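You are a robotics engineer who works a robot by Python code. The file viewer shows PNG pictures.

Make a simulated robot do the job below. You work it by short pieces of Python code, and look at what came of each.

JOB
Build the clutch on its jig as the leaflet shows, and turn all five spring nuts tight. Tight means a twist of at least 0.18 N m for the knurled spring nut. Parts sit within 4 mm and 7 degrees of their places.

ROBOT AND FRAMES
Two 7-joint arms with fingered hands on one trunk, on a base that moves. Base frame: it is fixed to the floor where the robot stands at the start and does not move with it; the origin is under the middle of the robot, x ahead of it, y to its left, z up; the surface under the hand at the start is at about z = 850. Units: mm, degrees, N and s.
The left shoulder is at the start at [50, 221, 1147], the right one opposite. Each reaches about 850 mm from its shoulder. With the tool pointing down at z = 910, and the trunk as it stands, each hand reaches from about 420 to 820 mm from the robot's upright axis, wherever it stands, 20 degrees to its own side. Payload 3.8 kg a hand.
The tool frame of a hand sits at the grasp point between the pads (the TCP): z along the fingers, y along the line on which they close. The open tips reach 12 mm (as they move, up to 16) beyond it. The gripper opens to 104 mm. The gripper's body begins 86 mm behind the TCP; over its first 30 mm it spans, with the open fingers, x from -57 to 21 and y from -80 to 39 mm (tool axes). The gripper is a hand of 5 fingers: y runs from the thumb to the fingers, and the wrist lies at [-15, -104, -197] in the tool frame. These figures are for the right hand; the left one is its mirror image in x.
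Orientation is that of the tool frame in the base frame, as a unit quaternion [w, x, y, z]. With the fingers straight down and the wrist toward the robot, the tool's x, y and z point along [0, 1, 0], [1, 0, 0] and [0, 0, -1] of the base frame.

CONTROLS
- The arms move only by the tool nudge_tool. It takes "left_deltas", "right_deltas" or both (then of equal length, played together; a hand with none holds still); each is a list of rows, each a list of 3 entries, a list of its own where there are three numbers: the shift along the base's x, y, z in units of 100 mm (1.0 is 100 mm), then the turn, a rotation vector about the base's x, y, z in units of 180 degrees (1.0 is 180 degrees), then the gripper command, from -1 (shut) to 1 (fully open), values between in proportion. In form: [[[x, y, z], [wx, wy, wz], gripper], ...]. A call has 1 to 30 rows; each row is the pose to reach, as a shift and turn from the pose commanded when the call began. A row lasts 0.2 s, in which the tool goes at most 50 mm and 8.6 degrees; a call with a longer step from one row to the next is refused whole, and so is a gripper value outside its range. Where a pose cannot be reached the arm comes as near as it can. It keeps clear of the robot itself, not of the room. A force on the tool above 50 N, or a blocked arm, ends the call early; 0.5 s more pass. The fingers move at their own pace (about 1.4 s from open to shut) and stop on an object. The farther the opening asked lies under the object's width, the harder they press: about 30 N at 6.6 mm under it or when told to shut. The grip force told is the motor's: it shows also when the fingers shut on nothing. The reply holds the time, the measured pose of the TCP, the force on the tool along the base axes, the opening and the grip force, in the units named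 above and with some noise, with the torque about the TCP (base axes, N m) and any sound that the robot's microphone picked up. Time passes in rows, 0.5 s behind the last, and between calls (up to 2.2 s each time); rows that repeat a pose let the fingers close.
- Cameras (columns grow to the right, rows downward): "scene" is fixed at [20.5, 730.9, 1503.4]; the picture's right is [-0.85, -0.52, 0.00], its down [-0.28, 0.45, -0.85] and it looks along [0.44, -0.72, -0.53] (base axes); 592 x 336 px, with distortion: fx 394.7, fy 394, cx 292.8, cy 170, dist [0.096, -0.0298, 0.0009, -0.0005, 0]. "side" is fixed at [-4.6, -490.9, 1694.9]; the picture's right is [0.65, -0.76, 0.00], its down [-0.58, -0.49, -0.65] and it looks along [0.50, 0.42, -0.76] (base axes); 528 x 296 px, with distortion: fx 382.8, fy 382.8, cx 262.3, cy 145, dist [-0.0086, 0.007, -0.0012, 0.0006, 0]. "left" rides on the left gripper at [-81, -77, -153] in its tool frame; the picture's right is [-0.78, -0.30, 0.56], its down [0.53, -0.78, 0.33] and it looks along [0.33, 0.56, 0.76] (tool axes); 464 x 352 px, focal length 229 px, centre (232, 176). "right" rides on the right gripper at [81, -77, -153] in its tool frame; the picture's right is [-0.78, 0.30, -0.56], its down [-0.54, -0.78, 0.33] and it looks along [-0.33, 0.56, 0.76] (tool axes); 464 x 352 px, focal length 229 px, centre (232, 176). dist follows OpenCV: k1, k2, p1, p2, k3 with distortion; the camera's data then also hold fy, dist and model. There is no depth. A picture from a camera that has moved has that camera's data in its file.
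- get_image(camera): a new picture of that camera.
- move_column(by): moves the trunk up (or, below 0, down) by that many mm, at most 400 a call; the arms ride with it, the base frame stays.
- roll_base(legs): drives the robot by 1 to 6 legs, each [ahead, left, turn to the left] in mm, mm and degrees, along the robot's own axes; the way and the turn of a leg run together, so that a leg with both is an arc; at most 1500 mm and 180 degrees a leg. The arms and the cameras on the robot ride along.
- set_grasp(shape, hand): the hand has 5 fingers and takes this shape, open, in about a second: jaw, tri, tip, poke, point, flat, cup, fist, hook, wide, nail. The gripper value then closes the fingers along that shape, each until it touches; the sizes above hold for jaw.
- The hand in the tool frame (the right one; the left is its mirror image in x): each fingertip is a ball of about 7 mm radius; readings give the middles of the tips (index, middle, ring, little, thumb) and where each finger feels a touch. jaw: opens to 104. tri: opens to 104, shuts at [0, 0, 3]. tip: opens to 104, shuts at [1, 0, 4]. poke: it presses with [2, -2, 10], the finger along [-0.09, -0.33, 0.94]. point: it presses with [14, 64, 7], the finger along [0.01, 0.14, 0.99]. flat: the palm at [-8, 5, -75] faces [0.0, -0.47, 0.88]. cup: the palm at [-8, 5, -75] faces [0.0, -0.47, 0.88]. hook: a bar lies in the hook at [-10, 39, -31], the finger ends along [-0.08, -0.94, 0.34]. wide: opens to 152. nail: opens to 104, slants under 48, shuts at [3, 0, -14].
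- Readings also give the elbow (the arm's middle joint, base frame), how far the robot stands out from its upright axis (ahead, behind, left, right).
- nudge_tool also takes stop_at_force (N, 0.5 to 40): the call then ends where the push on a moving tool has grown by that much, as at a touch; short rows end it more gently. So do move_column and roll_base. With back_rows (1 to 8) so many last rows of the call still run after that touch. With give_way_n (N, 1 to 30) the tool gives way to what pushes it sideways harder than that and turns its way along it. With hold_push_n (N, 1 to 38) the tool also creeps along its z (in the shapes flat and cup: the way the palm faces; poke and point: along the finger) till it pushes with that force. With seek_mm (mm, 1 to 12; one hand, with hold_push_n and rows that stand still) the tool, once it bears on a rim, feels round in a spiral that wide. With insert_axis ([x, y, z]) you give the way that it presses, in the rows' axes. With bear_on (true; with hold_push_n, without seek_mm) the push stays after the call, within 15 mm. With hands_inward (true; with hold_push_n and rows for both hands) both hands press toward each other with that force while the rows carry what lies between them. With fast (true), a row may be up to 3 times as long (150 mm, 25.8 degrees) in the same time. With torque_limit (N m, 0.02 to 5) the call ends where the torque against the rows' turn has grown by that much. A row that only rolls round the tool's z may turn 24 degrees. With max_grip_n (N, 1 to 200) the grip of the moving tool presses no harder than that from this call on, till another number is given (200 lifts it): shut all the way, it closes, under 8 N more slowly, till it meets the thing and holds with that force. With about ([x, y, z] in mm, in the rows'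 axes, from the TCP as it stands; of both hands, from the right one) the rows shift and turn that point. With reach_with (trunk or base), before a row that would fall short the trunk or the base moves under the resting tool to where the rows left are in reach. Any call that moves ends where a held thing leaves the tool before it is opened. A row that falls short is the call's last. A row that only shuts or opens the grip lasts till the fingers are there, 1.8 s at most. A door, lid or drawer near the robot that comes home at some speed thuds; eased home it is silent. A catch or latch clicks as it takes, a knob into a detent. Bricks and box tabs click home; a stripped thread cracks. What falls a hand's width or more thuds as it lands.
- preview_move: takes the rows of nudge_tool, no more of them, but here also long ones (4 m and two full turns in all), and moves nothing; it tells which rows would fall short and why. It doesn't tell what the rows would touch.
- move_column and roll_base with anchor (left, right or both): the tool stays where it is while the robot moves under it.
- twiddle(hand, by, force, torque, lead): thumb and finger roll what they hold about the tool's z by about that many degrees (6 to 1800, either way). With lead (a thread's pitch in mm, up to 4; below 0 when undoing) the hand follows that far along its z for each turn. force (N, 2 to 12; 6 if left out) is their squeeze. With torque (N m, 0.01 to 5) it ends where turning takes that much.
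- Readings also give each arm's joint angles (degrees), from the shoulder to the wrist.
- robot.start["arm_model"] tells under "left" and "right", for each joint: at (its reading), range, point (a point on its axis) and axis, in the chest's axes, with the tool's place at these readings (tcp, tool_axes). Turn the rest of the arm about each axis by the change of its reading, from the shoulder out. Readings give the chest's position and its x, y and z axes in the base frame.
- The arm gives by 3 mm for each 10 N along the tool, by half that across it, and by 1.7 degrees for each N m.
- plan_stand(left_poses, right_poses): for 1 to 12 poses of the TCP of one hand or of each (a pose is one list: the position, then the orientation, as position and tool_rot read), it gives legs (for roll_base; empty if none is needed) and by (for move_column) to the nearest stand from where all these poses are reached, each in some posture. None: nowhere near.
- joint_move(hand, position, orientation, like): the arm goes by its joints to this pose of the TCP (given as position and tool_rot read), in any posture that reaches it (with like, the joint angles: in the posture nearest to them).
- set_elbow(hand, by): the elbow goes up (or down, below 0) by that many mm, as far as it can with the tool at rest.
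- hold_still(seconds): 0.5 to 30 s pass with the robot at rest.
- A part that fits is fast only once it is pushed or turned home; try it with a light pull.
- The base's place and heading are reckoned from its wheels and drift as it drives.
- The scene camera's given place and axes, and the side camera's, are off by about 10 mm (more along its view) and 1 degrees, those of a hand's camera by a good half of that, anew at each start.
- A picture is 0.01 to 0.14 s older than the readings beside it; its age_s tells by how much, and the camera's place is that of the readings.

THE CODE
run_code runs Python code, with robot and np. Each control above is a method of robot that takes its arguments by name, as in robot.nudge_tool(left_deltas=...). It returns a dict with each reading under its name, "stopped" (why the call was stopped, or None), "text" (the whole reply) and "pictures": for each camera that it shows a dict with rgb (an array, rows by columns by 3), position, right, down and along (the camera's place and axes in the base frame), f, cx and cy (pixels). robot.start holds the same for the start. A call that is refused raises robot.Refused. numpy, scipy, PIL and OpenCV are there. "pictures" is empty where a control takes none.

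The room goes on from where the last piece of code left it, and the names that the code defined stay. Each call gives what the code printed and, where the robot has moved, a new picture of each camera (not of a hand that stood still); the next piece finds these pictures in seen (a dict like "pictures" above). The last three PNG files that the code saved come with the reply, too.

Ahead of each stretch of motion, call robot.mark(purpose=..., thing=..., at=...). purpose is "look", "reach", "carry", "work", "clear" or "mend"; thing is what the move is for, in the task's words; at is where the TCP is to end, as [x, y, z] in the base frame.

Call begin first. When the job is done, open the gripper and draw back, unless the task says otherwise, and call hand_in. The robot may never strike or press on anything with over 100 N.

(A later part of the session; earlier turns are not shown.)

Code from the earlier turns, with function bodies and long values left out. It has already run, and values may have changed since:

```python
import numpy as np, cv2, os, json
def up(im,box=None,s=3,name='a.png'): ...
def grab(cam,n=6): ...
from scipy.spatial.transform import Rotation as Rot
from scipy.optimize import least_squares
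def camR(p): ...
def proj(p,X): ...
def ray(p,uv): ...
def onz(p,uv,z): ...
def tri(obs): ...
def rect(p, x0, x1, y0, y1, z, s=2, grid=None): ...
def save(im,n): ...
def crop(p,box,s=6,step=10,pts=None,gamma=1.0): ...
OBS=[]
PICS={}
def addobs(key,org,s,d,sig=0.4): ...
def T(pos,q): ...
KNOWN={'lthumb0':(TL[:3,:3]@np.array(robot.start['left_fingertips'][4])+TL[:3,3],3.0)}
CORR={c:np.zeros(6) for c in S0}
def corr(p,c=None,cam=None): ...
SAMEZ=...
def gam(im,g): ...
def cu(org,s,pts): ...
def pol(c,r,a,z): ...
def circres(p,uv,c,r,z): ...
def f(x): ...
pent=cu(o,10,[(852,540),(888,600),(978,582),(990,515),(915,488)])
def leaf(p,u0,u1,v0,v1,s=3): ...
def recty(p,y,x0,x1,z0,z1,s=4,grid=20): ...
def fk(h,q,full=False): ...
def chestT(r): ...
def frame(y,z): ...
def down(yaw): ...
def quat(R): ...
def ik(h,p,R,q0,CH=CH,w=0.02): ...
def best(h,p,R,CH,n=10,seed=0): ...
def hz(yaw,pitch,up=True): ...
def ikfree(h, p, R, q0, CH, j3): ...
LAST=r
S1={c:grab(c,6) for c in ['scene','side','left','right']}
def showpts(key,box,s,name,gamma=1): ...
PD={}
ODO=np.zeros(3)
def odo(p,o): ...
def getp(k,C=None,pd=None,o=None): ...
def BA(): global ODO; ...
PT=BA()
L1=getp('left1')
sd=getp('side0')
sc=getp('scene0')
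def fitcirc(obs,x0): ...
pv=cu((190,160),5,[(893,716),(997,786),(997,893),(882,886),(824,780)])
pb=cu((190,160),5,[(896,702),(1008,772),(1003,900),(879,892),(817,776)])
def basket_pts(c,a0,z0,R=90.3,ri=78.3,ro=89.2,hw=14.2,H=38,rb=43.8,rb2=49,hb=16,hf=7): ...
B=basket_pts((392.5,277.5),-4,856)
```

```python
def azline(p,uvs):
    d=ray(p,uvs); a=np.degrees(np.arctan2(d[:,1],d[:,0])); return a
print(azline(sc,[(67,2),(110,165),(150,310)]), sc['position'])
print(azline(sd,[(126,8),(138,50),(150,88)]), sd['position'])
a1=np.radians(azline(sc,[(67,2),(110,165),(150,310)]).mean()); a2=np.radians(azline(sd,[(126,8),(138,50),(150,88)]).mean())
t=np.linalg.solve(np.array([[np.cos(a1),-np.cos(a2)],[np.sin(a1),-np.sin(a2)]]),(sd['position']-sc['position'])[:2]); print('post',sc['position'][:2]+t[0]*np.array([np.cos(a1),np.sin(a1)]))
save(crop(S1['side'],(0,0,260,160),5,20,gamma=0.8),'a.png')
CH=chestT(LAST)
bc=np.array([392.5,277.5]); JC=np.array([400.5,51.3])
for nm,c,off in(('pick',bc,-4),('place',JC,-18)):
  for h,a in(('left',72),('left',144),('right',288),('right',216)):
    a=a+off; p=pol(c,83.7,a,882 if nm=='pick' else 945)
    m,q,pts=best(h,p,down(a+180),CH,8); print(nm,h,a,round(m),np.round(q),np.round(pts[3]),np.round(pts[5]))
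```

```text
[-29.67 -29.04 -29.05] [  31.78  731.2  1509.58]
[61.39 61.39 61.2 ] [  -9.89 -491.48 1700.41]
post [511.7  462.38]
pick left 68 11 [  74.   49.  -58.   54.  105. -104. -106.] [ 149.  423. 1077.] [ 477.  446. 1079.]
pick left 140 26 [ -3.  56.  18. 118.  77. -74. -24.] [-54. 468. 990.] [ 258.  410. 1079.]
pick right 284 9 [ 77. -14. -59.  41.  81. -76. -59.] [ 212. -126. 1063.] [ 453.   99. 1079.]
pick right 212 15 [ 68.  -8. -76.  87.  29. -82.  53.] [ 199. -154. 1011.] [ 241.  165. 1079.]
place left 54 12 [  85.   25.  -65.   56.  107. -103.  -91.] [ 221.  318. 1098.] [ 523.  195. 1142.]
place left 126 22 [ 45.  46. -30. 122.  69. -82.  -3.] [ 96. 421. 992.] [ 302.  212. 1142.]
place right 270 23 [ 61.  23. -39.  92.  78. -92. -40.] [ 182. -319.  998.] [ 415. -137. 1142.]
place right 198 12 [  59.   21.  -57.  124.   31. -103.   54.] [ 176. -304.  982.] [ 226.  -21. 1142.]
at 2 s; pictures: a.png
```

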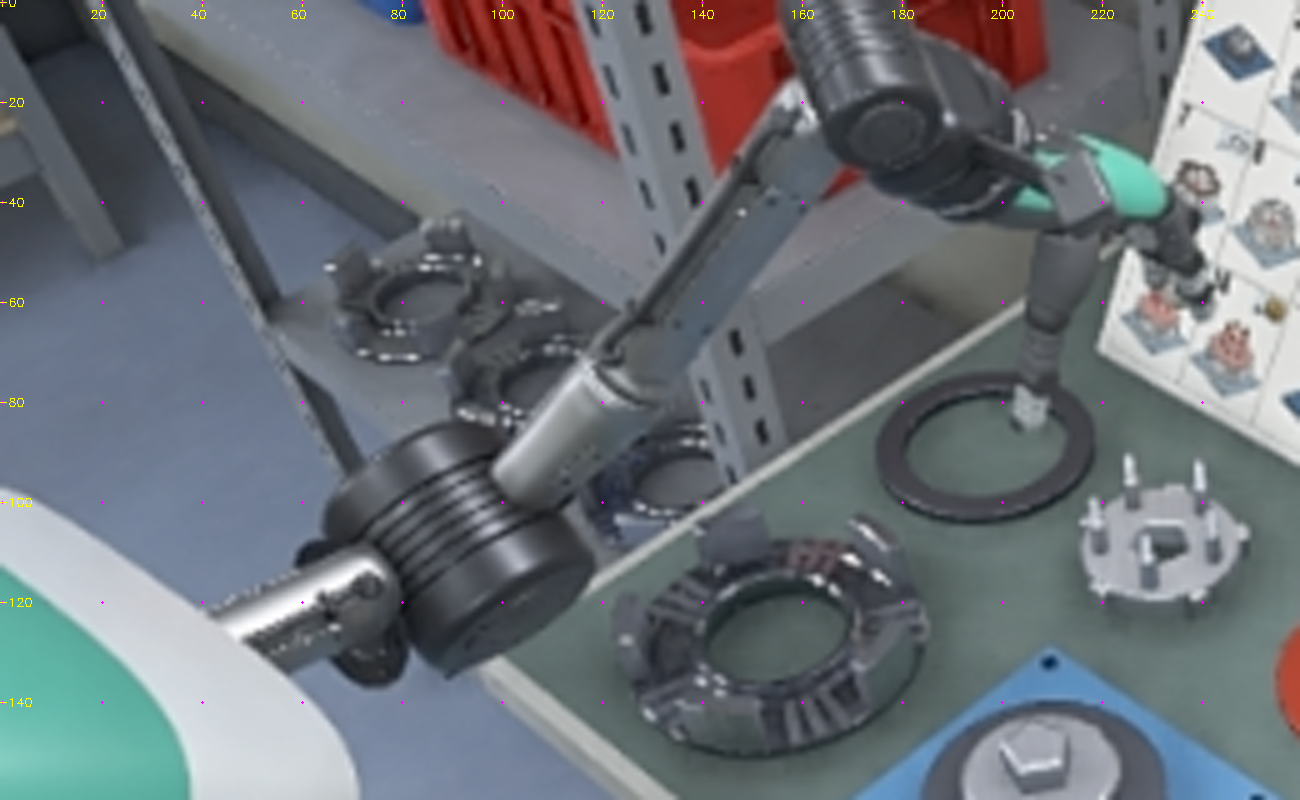

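```python
from scipy.spatial.transform import Slerp
from scipy.ndimage import gaussian_filter1d
def pose(h,r=None):
    r=r or LAST; M=T(r[h+'_position'],r[h+'_tool_rot']); return M[:3,3].copy(),M[:3,:3].copy()
GW={'left':104.,'right':104.}   # commanded opening
def gcmd(w): return float(np.clip(w/52-1,-1,1))
def dense(h,wps,v,wv,blend):
    p0,R0=pose(h); P=[p0]; Rs=[R0]; G=[GW[h]]
    for w in wps:
        P.append(np.array(w[0],float) if w[0] is not None else P[-1]); Rs.append(w[1] if len(w)>1 and w[1] is not None else Rs[-1]); G.append(w[2] if len(w)>2 and w[2] is not None else G[-1])
    P=np.array(P); RR=Rot.from_matrix(np.array(Rs))
    vs=[(w[3] if len(w)>3 else v) for w in wps]
    seg=[max(np.linalg.norm(P[i+1]-P[i])/vs[i],np.degrees((RR[i+1]*RR[i].inv()).magnitude())/wv,0.3) for i in range(len(wps))]
    S=np.r_[0,np.cumsum(seg)]; n=max(20,int(S[-1]*20)); s=np.linspace(0,S[-1],n+1)
    D=np.c_[np.stack([np.interp(s,S,P[:,k]) for k in range(3)],1)-p0,(Slerp(S,RR)(np.clip(s,0,S[-1]))*RR[0].inv()).as_rotvec()]
    if blend>0 and len(wps)>1:
        pad=np.vstack([2*D[0]-D[:0:-1],D,2*D[-1]-D[-2::-1]]); D=gaussian_filter1d(pad,blend*n/S[-1],axis=0)[n:2*n+1]
    return s,D,np.interp(s,S,G)
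def plan(left=None,right=None,v=40,wv=7.5,blend=0.7,ease=1.5,hold=0):
    d={h:dense(h,w,v,wv,blend) for h,w in(('left',left),('right',right)) if w}
    L=max(x[0][-1] for x in d.values()); e=min(ease,L); N=int(np.ceil(L+e)); t=np.linspace(0,N,N*20+1)
    vel=np.clip(np.minimum(t,N-t)/max(e,1e-3),0,1); u=np.cumsum(vel); u=(u-u[0])/(u[-1]-u[0]); u=u[20::20]
    out={}
    for h,(s,D,G) in d.items():
        rows=[]
        for ui in list(u)+[1.0]*hold:
            x=np.array([np.interp(ui*s[-1],s,D[:,k]) for k in range(6)])
            rows.append([(x[:3]/100).tolist(),(x[3:]/np.pi).tolist(),gcmd(np.interp(ui*s[-1],s,G))])
        out[h+'_deltas']=rows
    return out
def brief(r,hs=('left','right')):
    print('t',r['clock'],'stopped:',r['stopped'])
    for h in hs:
        p,R=pose(h,r); print(' ',h,p,'z',R[:,2],'y',R[:,1],'F',r[h+'_force'],'M',r[h+'_moment'],'w',r[h+'_width'],'gf',r[h+'_grasp_force'],'q',np.round(r[h+'_joint angles']).astype(int))
    known=('clock','left_position','left_tool_rot','left_force','left_moment','left_width','left_grasp_force','left_shape','left_fingertips','left_joint angles','left_elbow')
    known=set(known)|{k.replace('left','right') for k in known}|{'trunk travel left (down, up)','robot x, y, heading','stands out','chest position','chest axes'}
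    for l in r['text'].split('\n'):
        if l.split(':')[0] not in known: print('  >',l)
def do(rows,quiet=False,**kw):
    global LAST
    assert all(len(v)<=30 for v in rows.values()),[len(v) for v in rows.values()]
    r=robot.nudge_tool(**rows,**kw); LAST=r
    for k,v in rows.items(): GW[k.split('_')[0]]=(v[-1][2]+1)*52
    if not quiet: brief(r,[k.split('_')[0] for k in rows])
    return r
def prev(rows):
    print('rows',[len(v) for v in rows.values()]); print(robot.preview_move(**rows)['text'])
aL,aR=140,284
gL=pol(bc,83.7,aL,882); gR=pol(bc,83.7,aR,882)
rows=plan(left=[(gL+[20,-30,110],down(aL+180),36),(gL+[0,0,50],)],right=[(gR+[0,-60,110],down(aR+180-10),36),(gR+[0,0,50],down(aR+180))])
prev(rows)
```

```text
rows [17, 17]
right hand would fall short: row 11, 12, 13, 14, 15, 16, 17 (row 11: joint 1, 2 at its end (1 is at the shoulder); short by 11.0 mm and 2.0 degrees; the last pose is in reach with the trunk moved by 50.0 mm; with reach_with the robot looks for a place from which the rows are in reach)
left fingertips at the last pose, as now bent (base frame): [[371.0, 290.0, 929.0], [383.0, 302.0, 928.0], [395.0, 314.0, 931.0], [402.0, 328.0, 950.0], [286.0, 369.0, 930.0]]
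right fingertips at the last pose, as now bent (base frame): [[395.0, 251.0, 927.0], [411.0, 257.0, 926.0], [428.0, 261.0, 930.0], [443.0, 262.0, 950.0], [429.0, 139.0, 929.0]]
at 2 s; pictures: scene, side
```

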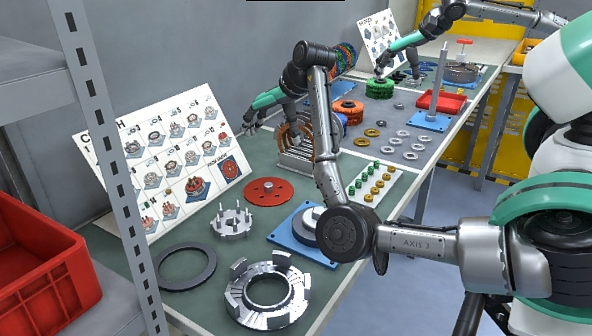

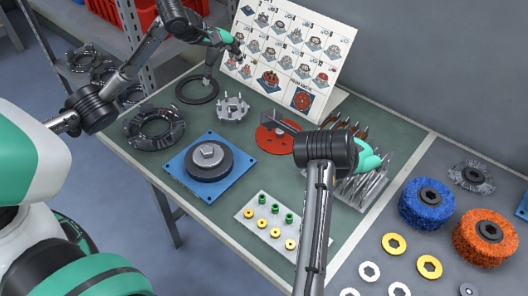

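```python
for wps,v in (([(gR+[0,-60,110],down(aR+170),36),(gR+[0,0,50],down(aR+180))],28),
            ([((430,-150,1020),down(45),36),(gR+[0,-40,90],down(aR+170)),(gR+[0,0,50],down(aR+180))],35),
            ([((400,-200,1060),down(70),36),(gR+[0,-40,90],down(aR+180)),(gR+[0,0,50],down(aR+180))],35)):
    prev(plan(right=wps,v=v))
print(robot.plan_stand(right_poses=[list(map(float,gR))+quat(down(aR+180)),list(map(float,gR+[0,0,70]))+quat(down(aR+180))])['text'])
q1,e,pts=ik('right',gR+[0,0,50],down(aR+180),[77,-14,-59,41,81,-76,-59],CH); print(q1,e)
q0=np.array(LAST['right_joint angles'])
for u in np.linspace(0,1,11):
    E,pts,ax=fk('right',q0+(q1-q0)*u,True); E=CH@E; print(E[:3,3],E[:3,2],pts[3]@CH[:3,:3].T+CH[:3,3])
```

```text
rows [23]
right hand would fall short: row 15, 16, 17, 18, 19, 20, 21, 22, 23 (row 15: joint 1, 2 at its end (1 is at the shoulder); short by 12.0 mm and 2.0 degrees; the last pose is in reach with the trunk moved by 50.0 mm; with reach_with the robot looks for a place from which the rows are in reach)
right fingertips at the last pose, as now bent (base frame): [[395.0, 251.0, 927.0], [411.0, 257.0, 926.0], [428.0, 261.0, 930.0], [443.0, 262.0, 950.0], [429.0, 139.0, 929.0]]
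rows [19]
right hand would fall short: row 13, 14, 15, 16, 17, 18, 19 (row 13: joint 1, 2 at its end (1 is at the shoulder); short by 31.0 mm and 5.0 degrees; the last pose is in reach with the trunk moved by 50.0 mm; with reach_with the robot looks for a place from which the rows are in reach)
right fingertips at the last pose, as now bent (base frame): [[395.0, 251.0, 927.0], [411.0, 257.0, 926.0], [428.0, 261.0, 930.0], [443.0, 262.0, 950.0], [429.0, 139.0, 929.0]]
rows [23]
right hand would fall short: row 16, 17, 18, 19, 20, 21, 22, 23 (row 16: joint 1, 2 at its end (1 is at the shoulder); short by 8.0 mm and 1.0 degrees; the last pose is in reach with the trunk moved by 50.0 mm; with reach_with the robot looks for a place from which the rows are in reach)
right fingertips at the last pose, as now bent (base frame): [[395.0, 251.0, 927.0], [411.0, 257.0, 926.0], [428.0, 261.0, 930.0], [443.0, 262.0, 950.0], [429.0, 139.0, 929.0]]
legs: [[75.0, 75.0, 0.0]]
by: 0.0
[ 81.48 -13.65 -57.26  43.48  82.07 -79.8  -55.34] 0.11717748913300749
[ 377.27 -334.99 1145.47] [ 0.  0. -1.] [ -16.98 -487.66 1265.94]
[ 385.24 -402.5  1125.25] [ 0.03  0.14 -0.99] [ -27.98 -508.45 1205.19]
[ 395.46 -439.08 1077.76] [ 0.03  0.27 -0.96] [ -21.92 -513.8  1141.58]
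[ 414.3  -435.93 1016.59] [ 0.    0.38 -0.92] [   0.84 -503.33 1082.2 ]
[ 441.18 -391.58  957.5 ] [-0.06  0.47 -0.88] [  37.39 -477.58 1033.56]
[ 469.47 -311.7   913.26] [-0.14  0.5  -0.85] [  82.7  -437.98 1000.67]
[ 489.87 -207.47  890.07] [-0.22  0.49 -0.85] [ 130.33 -386.78  986.33]
[494.62 -92.79 886.95] [-0.27  0.41 -0.87] [ 173.39 -326.85  990.77]
[480.75  18.83 897.67] [-0.26  0.29 -0.92] [ 205.48 -261.54 1011.63]
[451.08 117.04 914.54] [-0.17  0.14 -0.97] [ 221.63 -194.43 1044.38]
[412.65 196.25 931.97] [ 0.  0. -1.] [ 218.96 -129.12 1082.97]
at 2 s; pictures: scene, side
```

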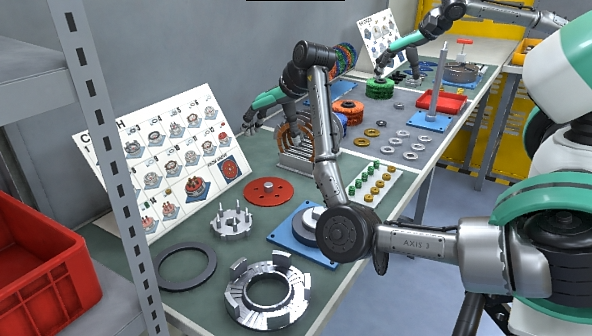

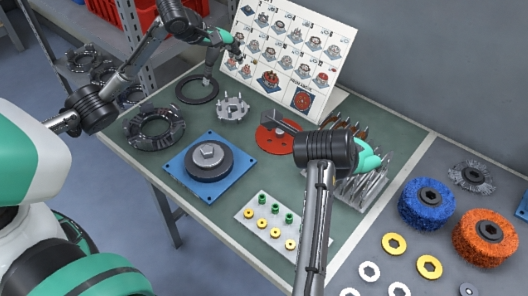

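```python
def lean(R,ax=0,ay=0,az=0): return R@Rot.from_rotvec(np.radians([ax,ay,az])).as_matrix()
def prevq(rows):
    t=robot.preview_move(**rows)['text']; print([len(v) for v in rows.values()],[l for l in t.split('\n') if 'fingertips' not in l])
for ax,ay,dy in ((-10,0,0),(-15,0,0),(-20,0,0),(-25,0,0),(-10,-10,0),(-10,10,0),(-15,0,-10),(-15,0,10)):
    R=lean(down(aR+180+dy),ax,ay); print(ax,ay,dy,R[:,2],gR+R@[-15,-104,-197])
    prevq(plan(right=[(gR+[0,-60,110],R,36),(gR+[0,0,50],),(gR,)]))
```

```text
-10 0 0 [-0.04  0.17 -0.98] [ 460.36   67.34 1057.95]
[19] ['right hand would fall short: row 12, 13, 14, 15, 16, 17, 18, 19 (row 12: joint 1, 2 at its end (1 is at the shoulder); short by 10.0 mm and 2.0 degrees; another posture of the arm reaches the last pose; with reach_with the robot looks for a place from which the rows are in reach)']
-15 0 0 [-0.06  0.25 -0.97] [ 463.94   52.97 1045.37]
[19] ['right hand would fall short: row 13, 14, 15, 16, 17, 18, 19 (row 13: joint 1, 2 at its end (1 is at the shoulder); short by 36.0 mm and 7.0 degrees; another posture of the arm reaches the last pose; with reach_with the robot looks for a place from which the rows are in reach)']
-20 0 0 [-0.08  0.33 -0.94] [ 467.25   39.71 1031.55]
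[19] ['right hand would fall short: row 13, 14, 15, 16, 17, 18, 19 (row 13: joint 1, 2 at its end (1 is at the shoulder); short by 27.0 mm and 6.0 degrees; another posture of the arm reaches the last pose; with reach_with the robot looks for a place from which the rows are in reach)']
-25 0 0 [-0.1   0.41 -0.91] [ 470.25   27.68 1016.59]
[20] ['right hand would fall short: row 14, 15, 16, 17, 18, 19, 20 (row 14: joint 1, 2 at its end (1 is at the shoulder); short by 31.0 mm and 7.0 degrees; another posture of the arm reaches the last pose; with reach_with the robot looks for a place from which the rows are in reach)']
-10 -10 0 [ 0.13  0.21 -0.97] [ 428.66   59.38 1057.65]
[19] ['right hand would fall short: row 13, 14, 15, 16, 17, 18, 19 (row 13: joint 1, 2 at its end (1 is at the shoulder); short by 27.0 mm and 6.0 degrees; another posture of the arm reaches the last pose; with reach_with the robot looks for a place from which the rows are in reach)']
-10 10 0 [-0.21  0.13 -0.97] [ 491.53   75.53 1052.47]
[19] ['right hand would fall short: row 12, 13, 14, 15, 16, 17, 18, 19 (row 12: joint 1, 2 at its end (1 is at the shoulder); short by 27.0 mm and 6.0 degrees; the last pose is in reach with the trunk moved by -200.0 mm; with reach_with the robot looks for a place from which the rows are in reach)']
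-15 0 -10 [-0.02  0.26 -0.97] [ 438.28   46.26 1045.37]
[18] ['right hand would fall short: row 12, 13, 14, 15, 16, 17, 18 (row 12: joint 1, 2 at its end (1 is at the shoulder); short by 20.0 mm and 4.0 degrees; another posture of the arm reaches the last pose; with reach_with the robot looks for a place from which the rows are in reach)']
-15 0 10 [-0.11  0.24 -0.97] [ 488.05   64.04 1045.37]
[21] ['right hand would fall short: row 14, 15, 16, 17, 18, 19, 20, 21 (row 14: joint 1, 2 at its end (1 is at the shoulder); short by 29.0 mm and 7.0 degrees; another posture of the arm reaches the last pose; with reach_with the robot looks for a place from which the rows are in reach)']
at 2 s; pictures: scene, side
```

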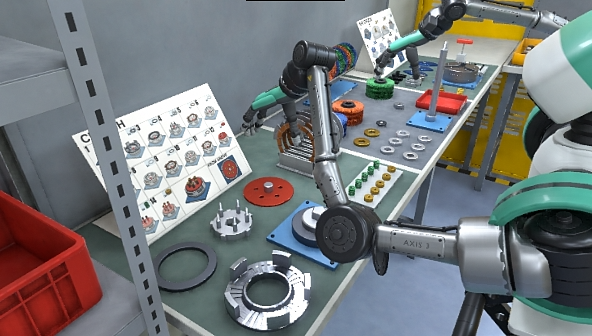

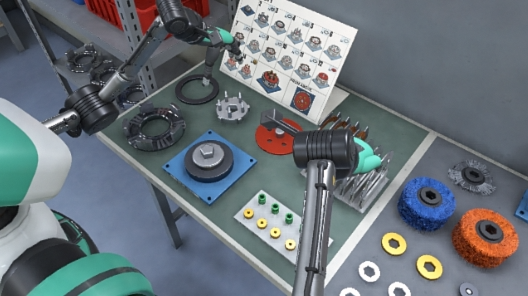

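```python
RR_=lean(down(aR+180),-12)
for tgt,R in (((370,-20,1090),down(75)),((380,20,1080),down(85))):
    q1,e,pts=ik('right',np.array(tgt,float),R,[75,20,-50,85,70,-105,-10],CH); print(q1,e,pts[3])
    for u in np.linspace(0,1,9):
        E,pts,ax=fk('right',q0+(q1-q0)*u,True); E=CH@E; print('  ',E[:3,3],E[:3,3]+E[:3,:3]@[0,74,11],pts[3]@CH[:3,:3].T+CH[:3,3])
```

```text
[ 75.16  21.97 -36.24 100.21  79.7  -99.23 -11.02] 0.015259312201022928 [ 212.6  -315.27 1060.98]
   [ 377.27 -334.99 1145.47] [ 451.3  -335.03 1134.67] [ -16.98 -487.66 1265.94]
   [ 367.79 -375.54 1126.54] [ 441.74 -375.59 1115.24] [ -29.8  -507.01 1212.44]
   [ 365.23 -386.2  1096.75] [ 438.9  -381.64 1084.52] [ -25.09 -513.98 1156.31]
   [ 371.66 -367.17 1066.72] [ 444.18 -353.61 1054.32] [  -3.16 -508.19 1104.28]
   [ 384.04 -322.06 1045.61] [ 453.31 -296.11 1034.45] [  33.27 -489.84 1062.53]
   [ 396.08 -257.09 1038.75] [ 458.62 -217.   1029.91] [  79.41 -459.78 1035.84]
   [ 400.76 -179.95 1046.69] [ 452.25 -126.1  1039.95] [ 129.08 -419.36 1026.92]
   [ 392.77  -98.57 1065.81] [ 429.2   -33.58 1058.99] [ 175.58 -370.45 1036.03]
   [ 369.99  -20.   1089.99] [ 389.14   51.48 1078.99] [ 212.6  -315.27 1060.98]
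[ 77.37  15.2  -39.48  91.1   80.82 -98.24 -21.03] 0.008469082952111908 [ 224.18 -280.65 1067.01]
   [ 377.27 -334.99 1145.47] [ 451.3  -335.03 1134.67] [ -16.98 -487.66 1265.94]
   [ 370.24 -381.8  1125.62] [ 444.23 -381.67 1114.6 ] [ -29.68 -507.96 1208.16]
   [ 370.58 -395.   1091.62] [ 444.26 -389.55 1079.88] [ -22.91 -513.94 1147.83]
   [ 381.11 -373.74 1056.54] [ 453.35 -358.07 1045.02] [   2.72 -505.19 1092.86]
   [ 398.07 -321.9  1031.81] [ 466.12 -292.35 1022.19] [  43.62 -482.15 1050.36]
   [ 413.55 -246.99 1023.92] [ 472.97 -202.01 1017.37] [  93.79 -445.99 1025.56]
   [ 418.96 -158.64 1033.15] [ 464.4   -99.35 1029.02] [ 145.69 -398.61 1020.94]
   [ 408.28  -66.76 1054.45] [ 435.16    2.89 1049.58] [ 191.48 -342.53 1035.93]
   [ 379.99   20.   1080.  ] [ 386.44   93.72 1069.  ] [ 224.18 -280.65 1067.01]
at 2 s; pictures: none, as the robot has not moved
```

```python
robot.mark(purpose="reach",thing="clutch basket",at=[float(x) for x in gL])
LAST=robot.set_grasp(shape='tri',hand='left'); print(LAST['left_fingertips'],LAST['left_width'])
r=do(plan(left=[(gL+[20,-30,110],down(aL+180),36),(gL+[0,0,50],)]))
print(r['left_fingertips'])
```

```text
[[-8.4, 58.9, 2.3], [9.7, 59.4, 4.9], [24.8, -6.9, -53.0], [36.0, -9.1, -55.3], [0.2, -59.5, 2.1]] 102.0
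t 5.3 stopped: None
  left [327.6 331.4 933.2] z [ 0.01 -0.01 -1.  ] y [ 0.77 -0.64  0.01] F [-0.2, 0.4, 0.2] M [0.02, 0.0, -0.02] w 34.1 gf 0.1 q [  6  49  21 121  75 -89 -23]
  > left joints allow a turn about the tool's z of: [170.0, -100.0]
[[-9.1, 25.0, 4.3], [7.8, 25.1, 3.5], [25.2, -7.4, -56.2], [36.8, -9.8, -61.7], [-0.1, -26.0, 3.0]]
at 5 s; pictures: scene, right, left, side
```

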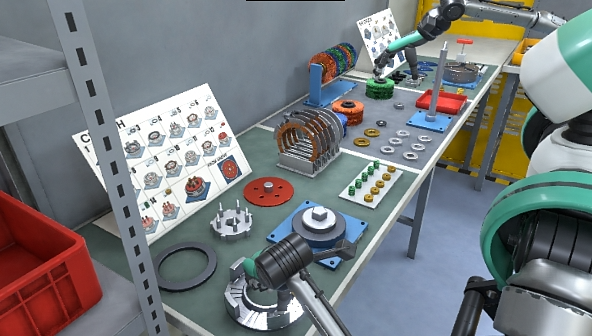

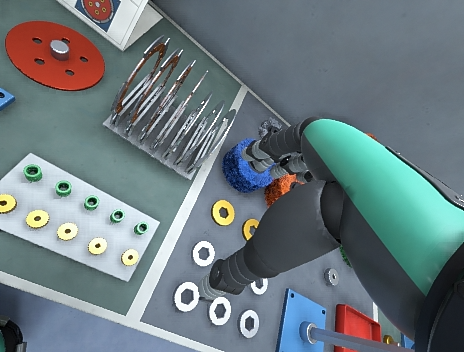

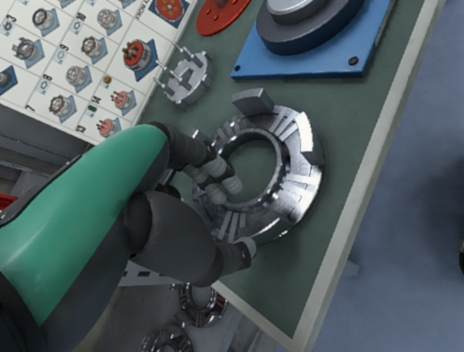

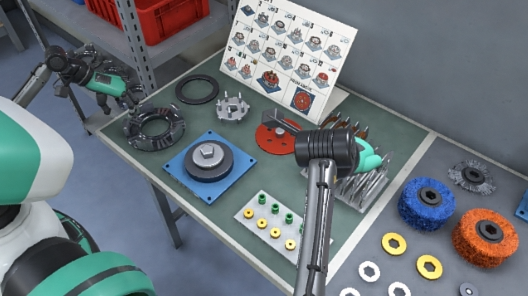

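```python
S2={c:grab(c,5) for c in ['scene','left']}
PICS['scene2']=dict(S2['scene'],cam='scene'); PICS['left2']=dict(S2['left'],cam='left')
robot.mark(purpose="reach",thing="clutch basket",at=[float(x) for x in gR])
LAST=robot.set_grasp(shape='tri',hand='right'); print(LAST['right_fingertips'])
LAST=robot.joint_move(hand='right',position=[370,-20,1090],orientation=quat(down(75)),like=[75,22,-36,100,80,-99,-11]); brief(LAST,['right'])
for ax in (0,-6,-12):
    prevq(plan(right=[(gR+[0,-40,100],lean(down(aR+180),ax),36),(gR+[0,0,50],),(gR,)]))
L2=getp('left2')
save(crop(S2['left'],(150,0,400,270),5,pts=proj(L2,np.vstack([B,np.array(list(PT.values()))]))),'a.png')
save(crop(S2['scene'],(255,100,385,275),8),'b.png')
```

```text
[[8.1, 57.7, 2.6], [-9.1, 58.8, 3.3], [-24.5, -7.9, -50.1], [-36.3, -9.3, -55.1], [-0.4, -58.6, 1.7]]
t 9.9 stopped: None
  right [ 368.8  -19.9 1091.2] z [ 0.  0. -1.] y [0.26 0.97 0.  ] F [0.3, -0.4, -0.2] M [0.02, 0.01, 0.0] w 102.3 gf 0.1 q [ 81  29 -45 101  87 -92 -10]
[10] ['every row is in reach']
[10] ['every row is in reach']
[10] ['every row is in reach']
at 10 s; pictures: scene, right, side, a.png, b.png
```

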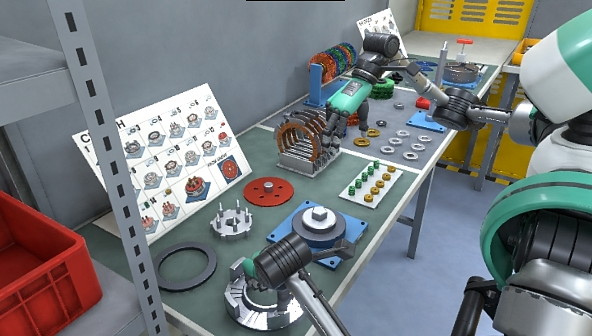

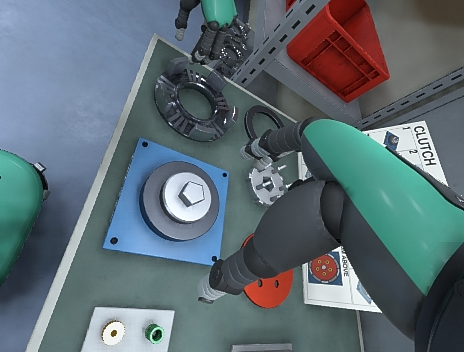

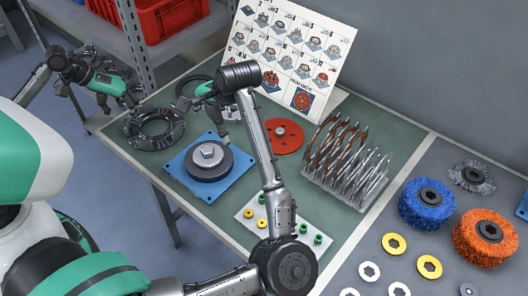

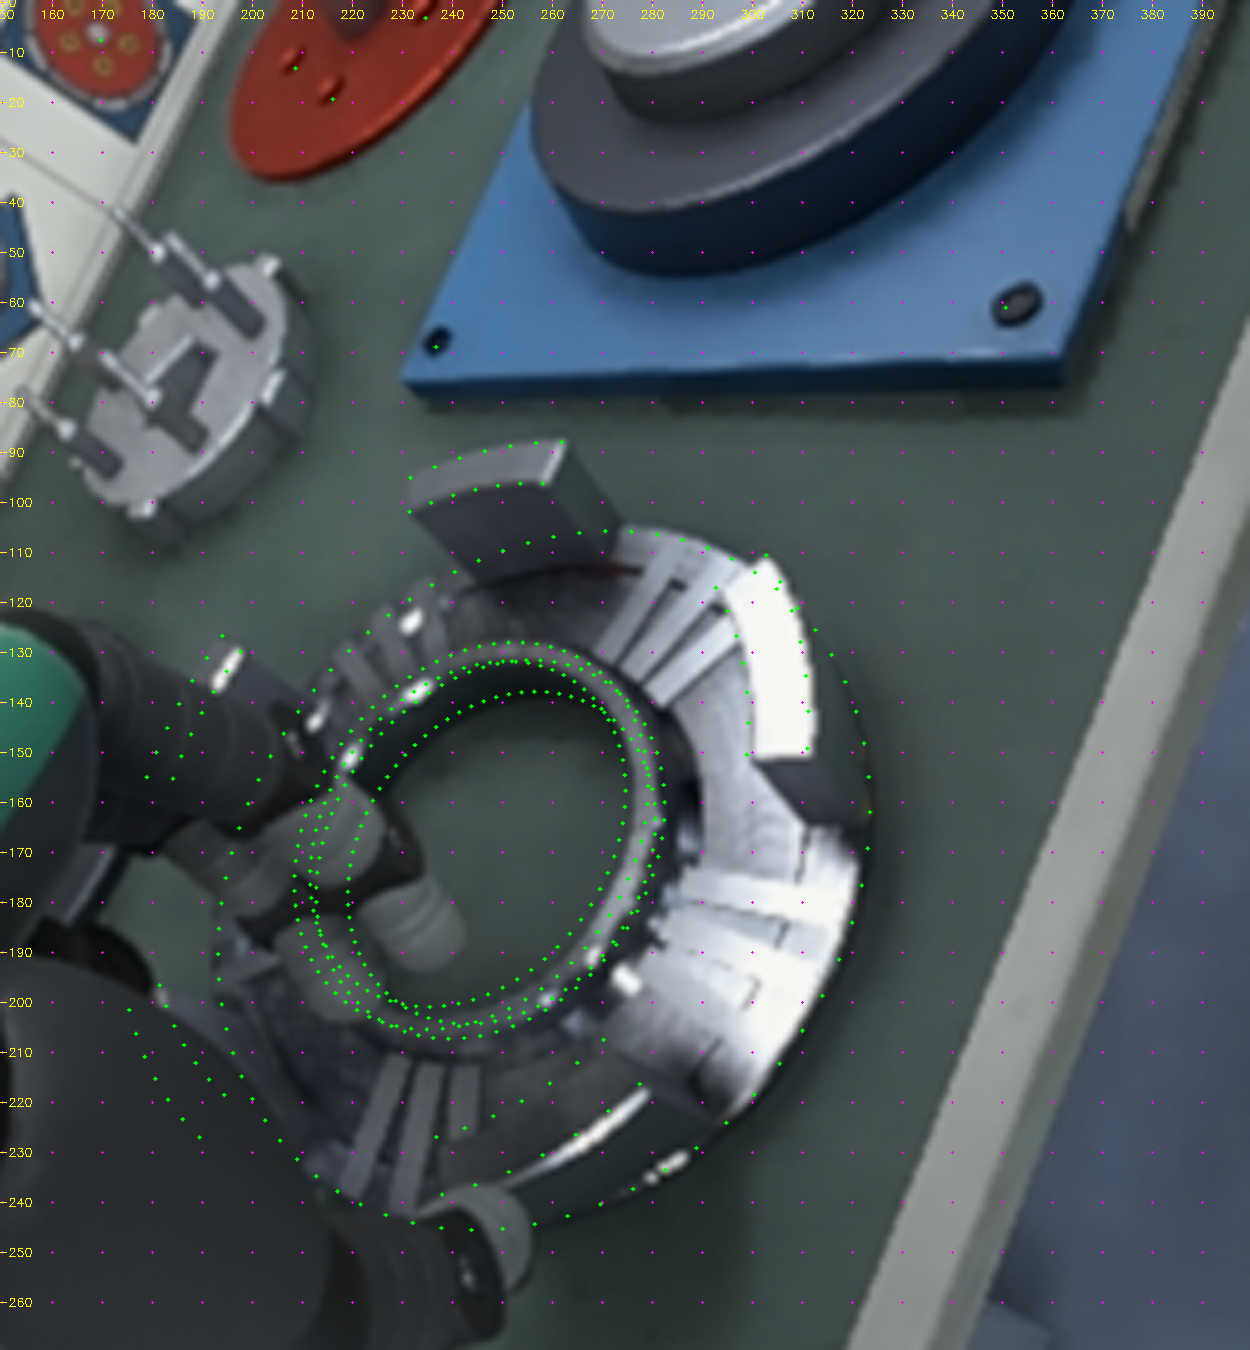

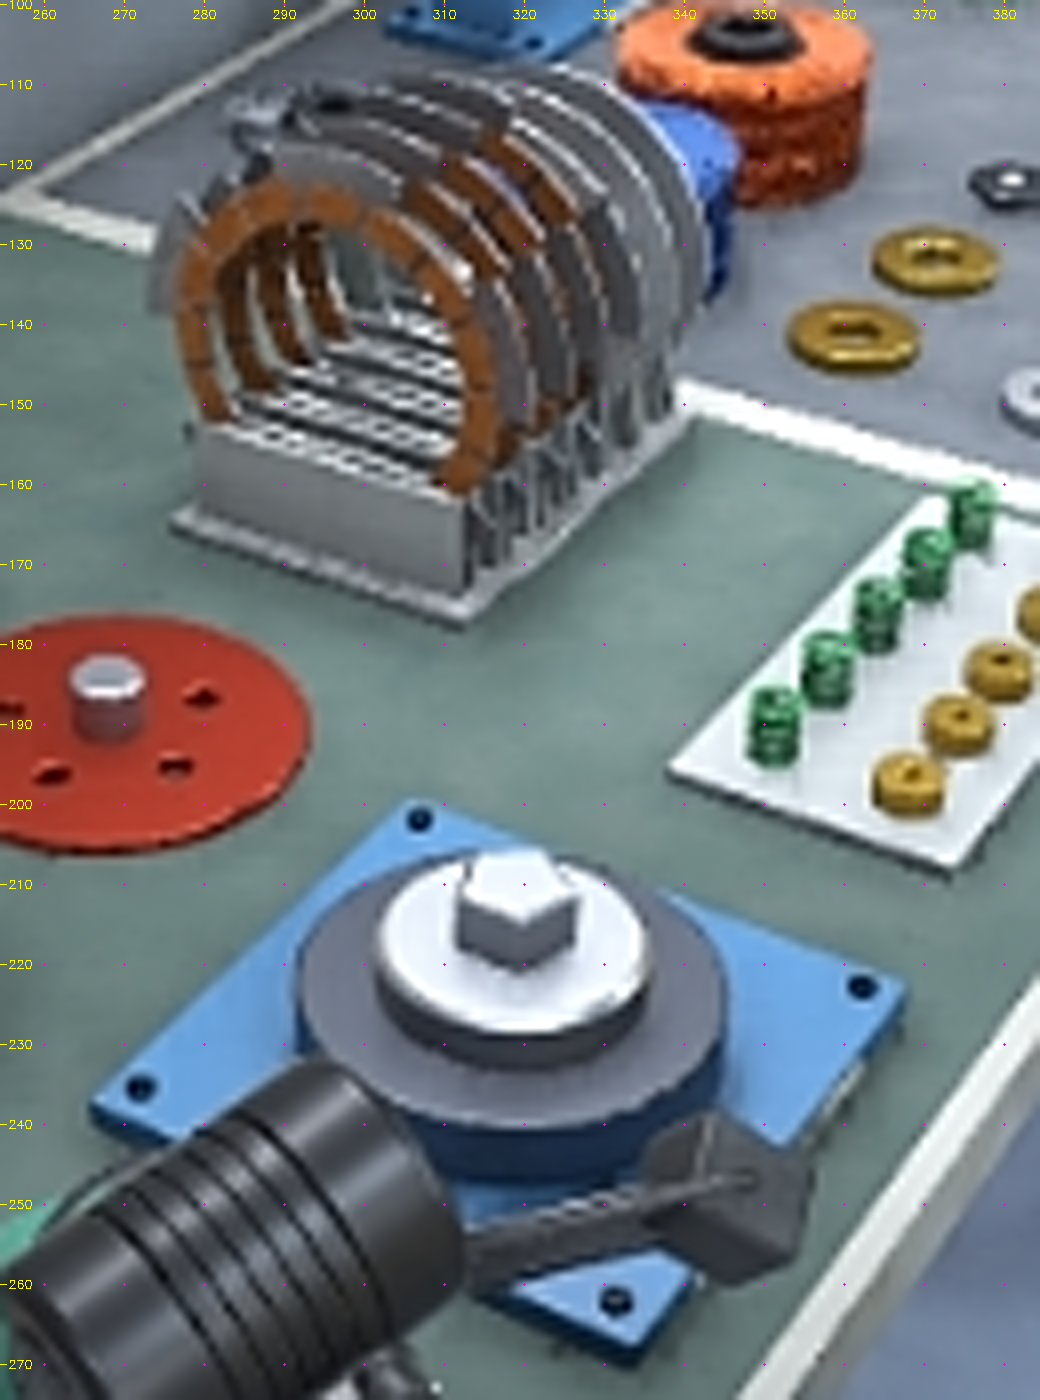

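```python
S3={c:grab(c,6) for c in ['right','side']}
PICS['right3']=dict(S3['right'],cam='right'); PICS['side3']=dict(S3['side'],cam='side')
R3=getp('right3')
save(crop(S3['right'],(70,120,340,352),5,pts=proj(R3,np.array(list(PT.values())))),'a.png')
save(crop(S3['right'],(140,40,260,150),10,pts=proj(R3,B),gamma=0.7),'b.png')
save(crop(S3['side'],(290,100,400,220),10),'c.png')
```

```text
at 10 s; pictures: a.png, b.png, c.png
```

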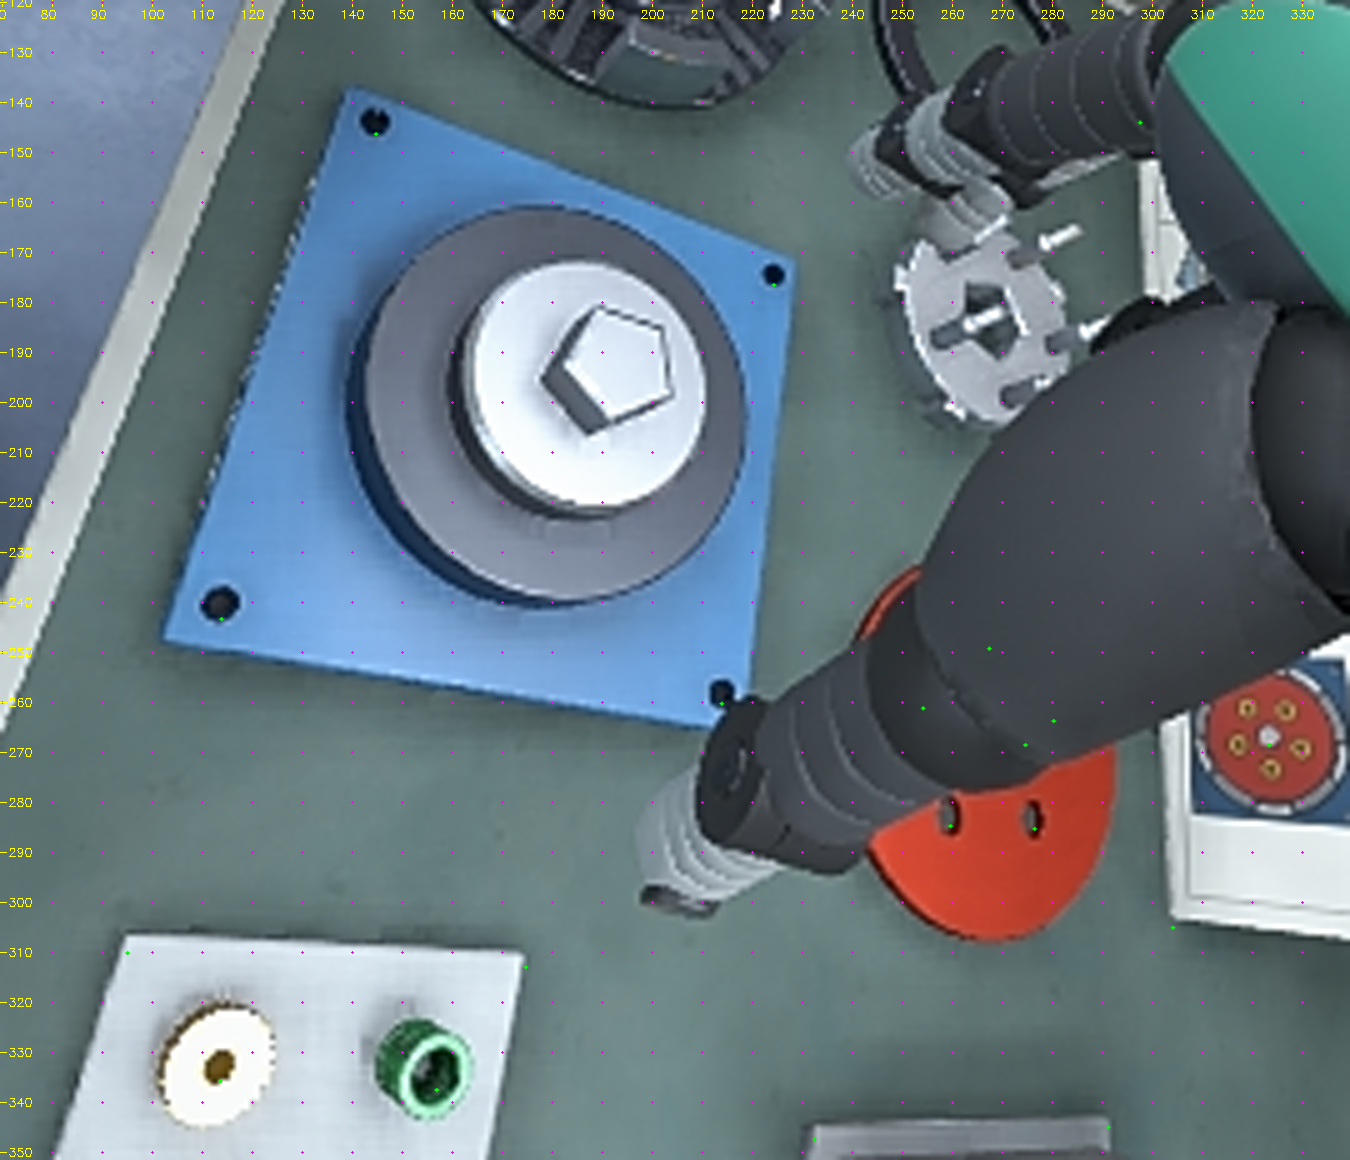

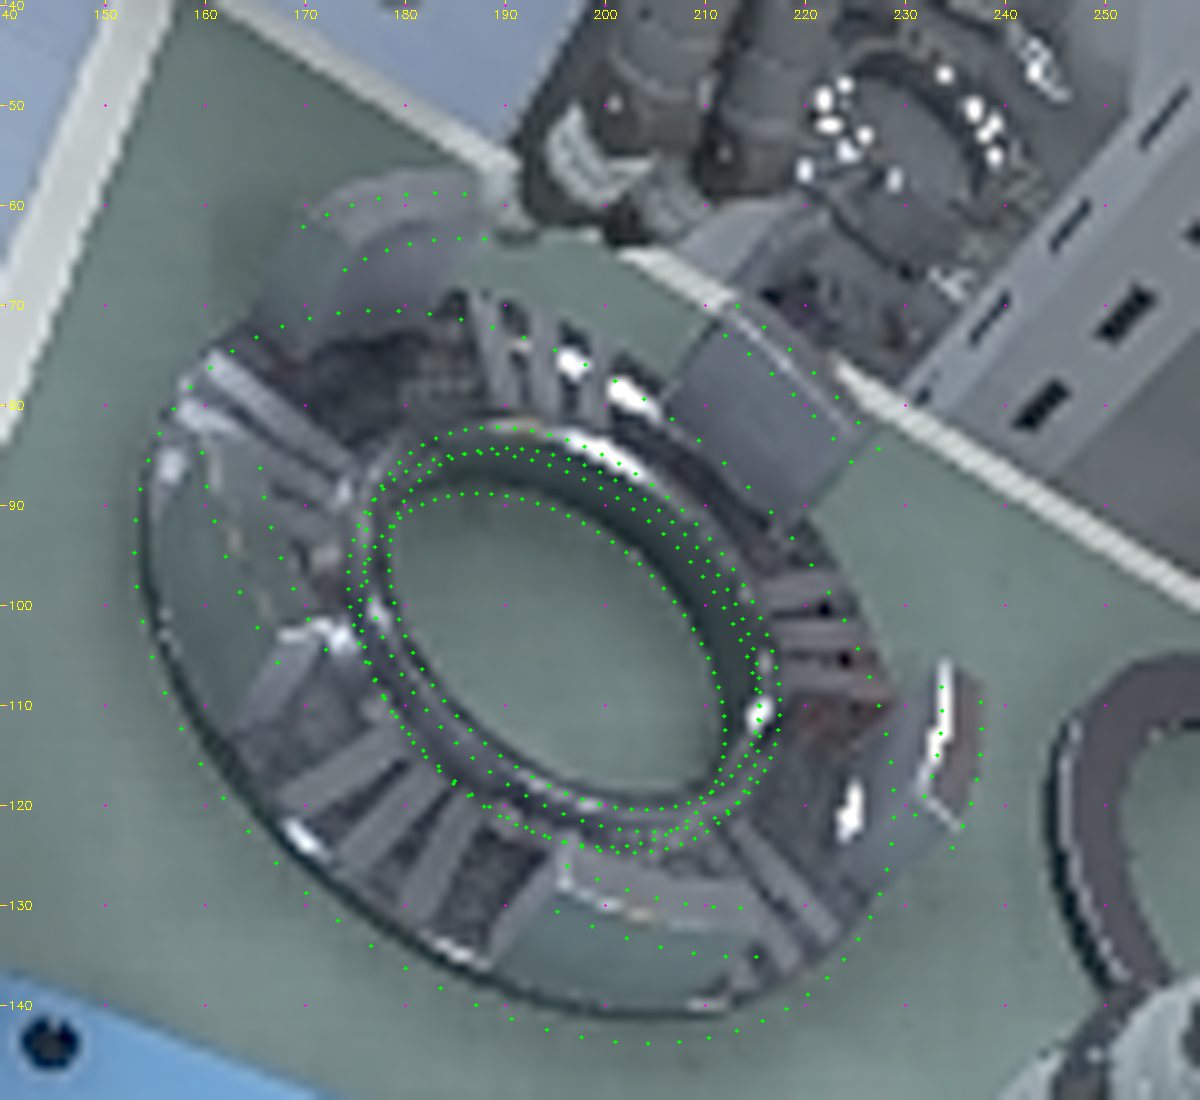

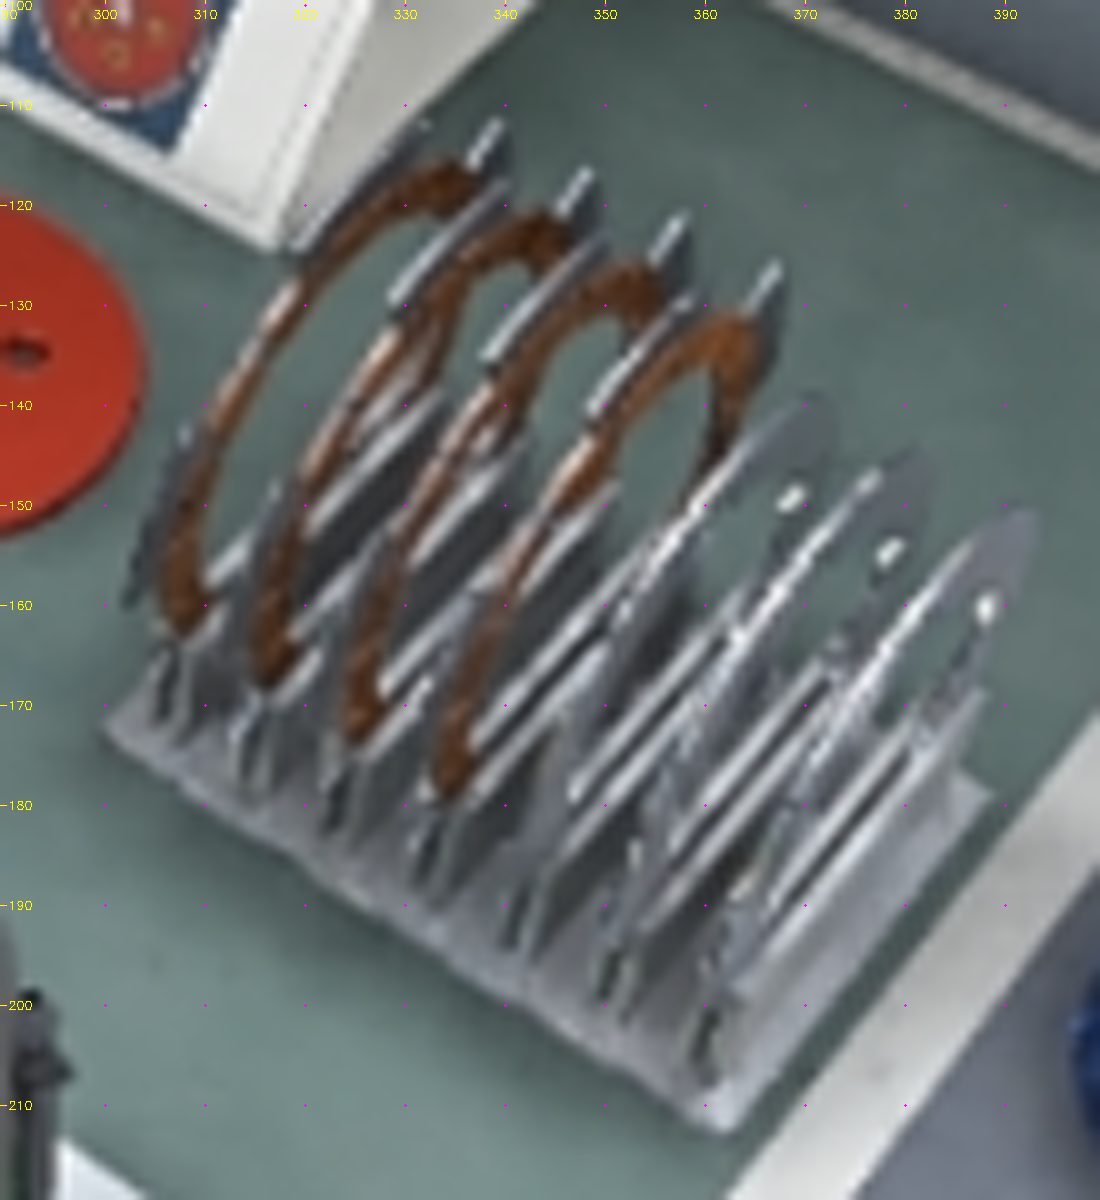

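```python
addobs('right3',(70,120),5,dict(jNL=(375,121),jFL=(773,274),jNR=(220,604),jFR=(721,692),h3=(1033,819),h4=(950,816),lC=(1269,736),lBR=(1172,918),tNL=(126,935),tFL=(524,954),n1=(219,1067),s1=(434,1075),rNL=(813,1124),rFL=(1108,1117),
   p198=(560,366),p126=(599,309),p54=(663,330),p342=(671,394),p270=(607,422)))
addobs('left1',(190,160),5,dict(p342=(893,716),p270=(997,786),p198=(997,893),p126=(882,886),p54=(824,780)))
addobs('left2',(150,0),5,dict(jFL=(438,342),jNL=(1017,304),lC=(97,32),h1=(291,61),h5=(333,88)))
addobs('scene2',(255,100),8,dict(jFR=(420,819),jNR=(861,987),jFL=(141,1087),jNL=(616,1301),h4=(203,698),h5=(176,767),rFL=(170,520),tNL=(952,867)))
SAMEZ.append(['p198','p126','p54','p342','p270'])
PT=BA()
for n in ['jFL','jFR','jNL','jNR','h1','knob','n1','s1','tFL','mFR','rNL','rFL','rNR','lthumb0','p54','p126','p198','p270','p342']: print(n,PT[n])
print(PD)
print(np.mean([PT[k] for k in('jFL','jFR','jNR','jNL')],0),np.mean([PT[k] for k in SAMEZ[-1]],0))
```

```text
cost 270.6 455 {'scene': array([-8.71, -9.31, -1.08, -0.74,  1.24,  0.57]), 'side': array([-2.28,  0.36, -8.18, -0.42,  0.06, -0.07]), 'left': array([-1.72,  2.81,  9.25,  0.66, -0.28, -0.25]), 'right': array([-1.4 ,  4.6 ,  3.58,  0.63,  0.39,  0.51])} [ 0.55 -1.14  0.06]
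  bad left2 h1 [7.28 5.78]
  bad left2 h5 [ 17.55 -15.58]
jFL [481.32 135.07 864.32]
jFR [481.35 -30.43 864.36]
jNL [315.66 134.94 864.32]
jNR [315.91 -30.58 864.32]
h1 [610.29   9.98 858.86]
knob [612.52 -28.02 878.72]
n1 [ 347.8  -139.56  870.76]
s1 [ 399.43 -139.4   882.97]
tFL [ 428.26 -113.23  858.35]
mFR [ 913.81 -362.6   856.86]
rNL [ 539.38 -157.95  858.3 ]
rFL [ 676.47 -157.7   859.36]
rNR [ 540.4  -357.57  853.27]
lthumb0 [ 546.97   77.06 1107.25]
p54 [409.    67.1  923.98]
p126 [387.74  66.93 923.92]
p198 [380.93  46.04 923.76]
p270 [397.99  34.28 923.78]
p342 [415.83  46.64 923.98]
{'left0': array([ 0.05, -0.11,  0.12, -0.  ,  0.02,  0.06]), 'right0': array([ 0.11, -0.01, -0.29,  0.05,  0.01,  0.03]), 'left1': array([-0.11,  0.14, -0.15,  0.03,  0.01, -0.01]), 'right1': array([-0.09, -0.  ,  0.22, -0.05, -0.01, -0.01]), 'left2': array([ 0.04, -0.01,  0.06, -0.01, -0.05, -0.06]), 'right3': array([-0.04,  0.06,  0.07,  0.02,  0.02,  0.  ])}
[398.56  52.25 864.33] [398.3   52.2  923.89]
at 10 s; pictures: none, as the robot has not moved
```

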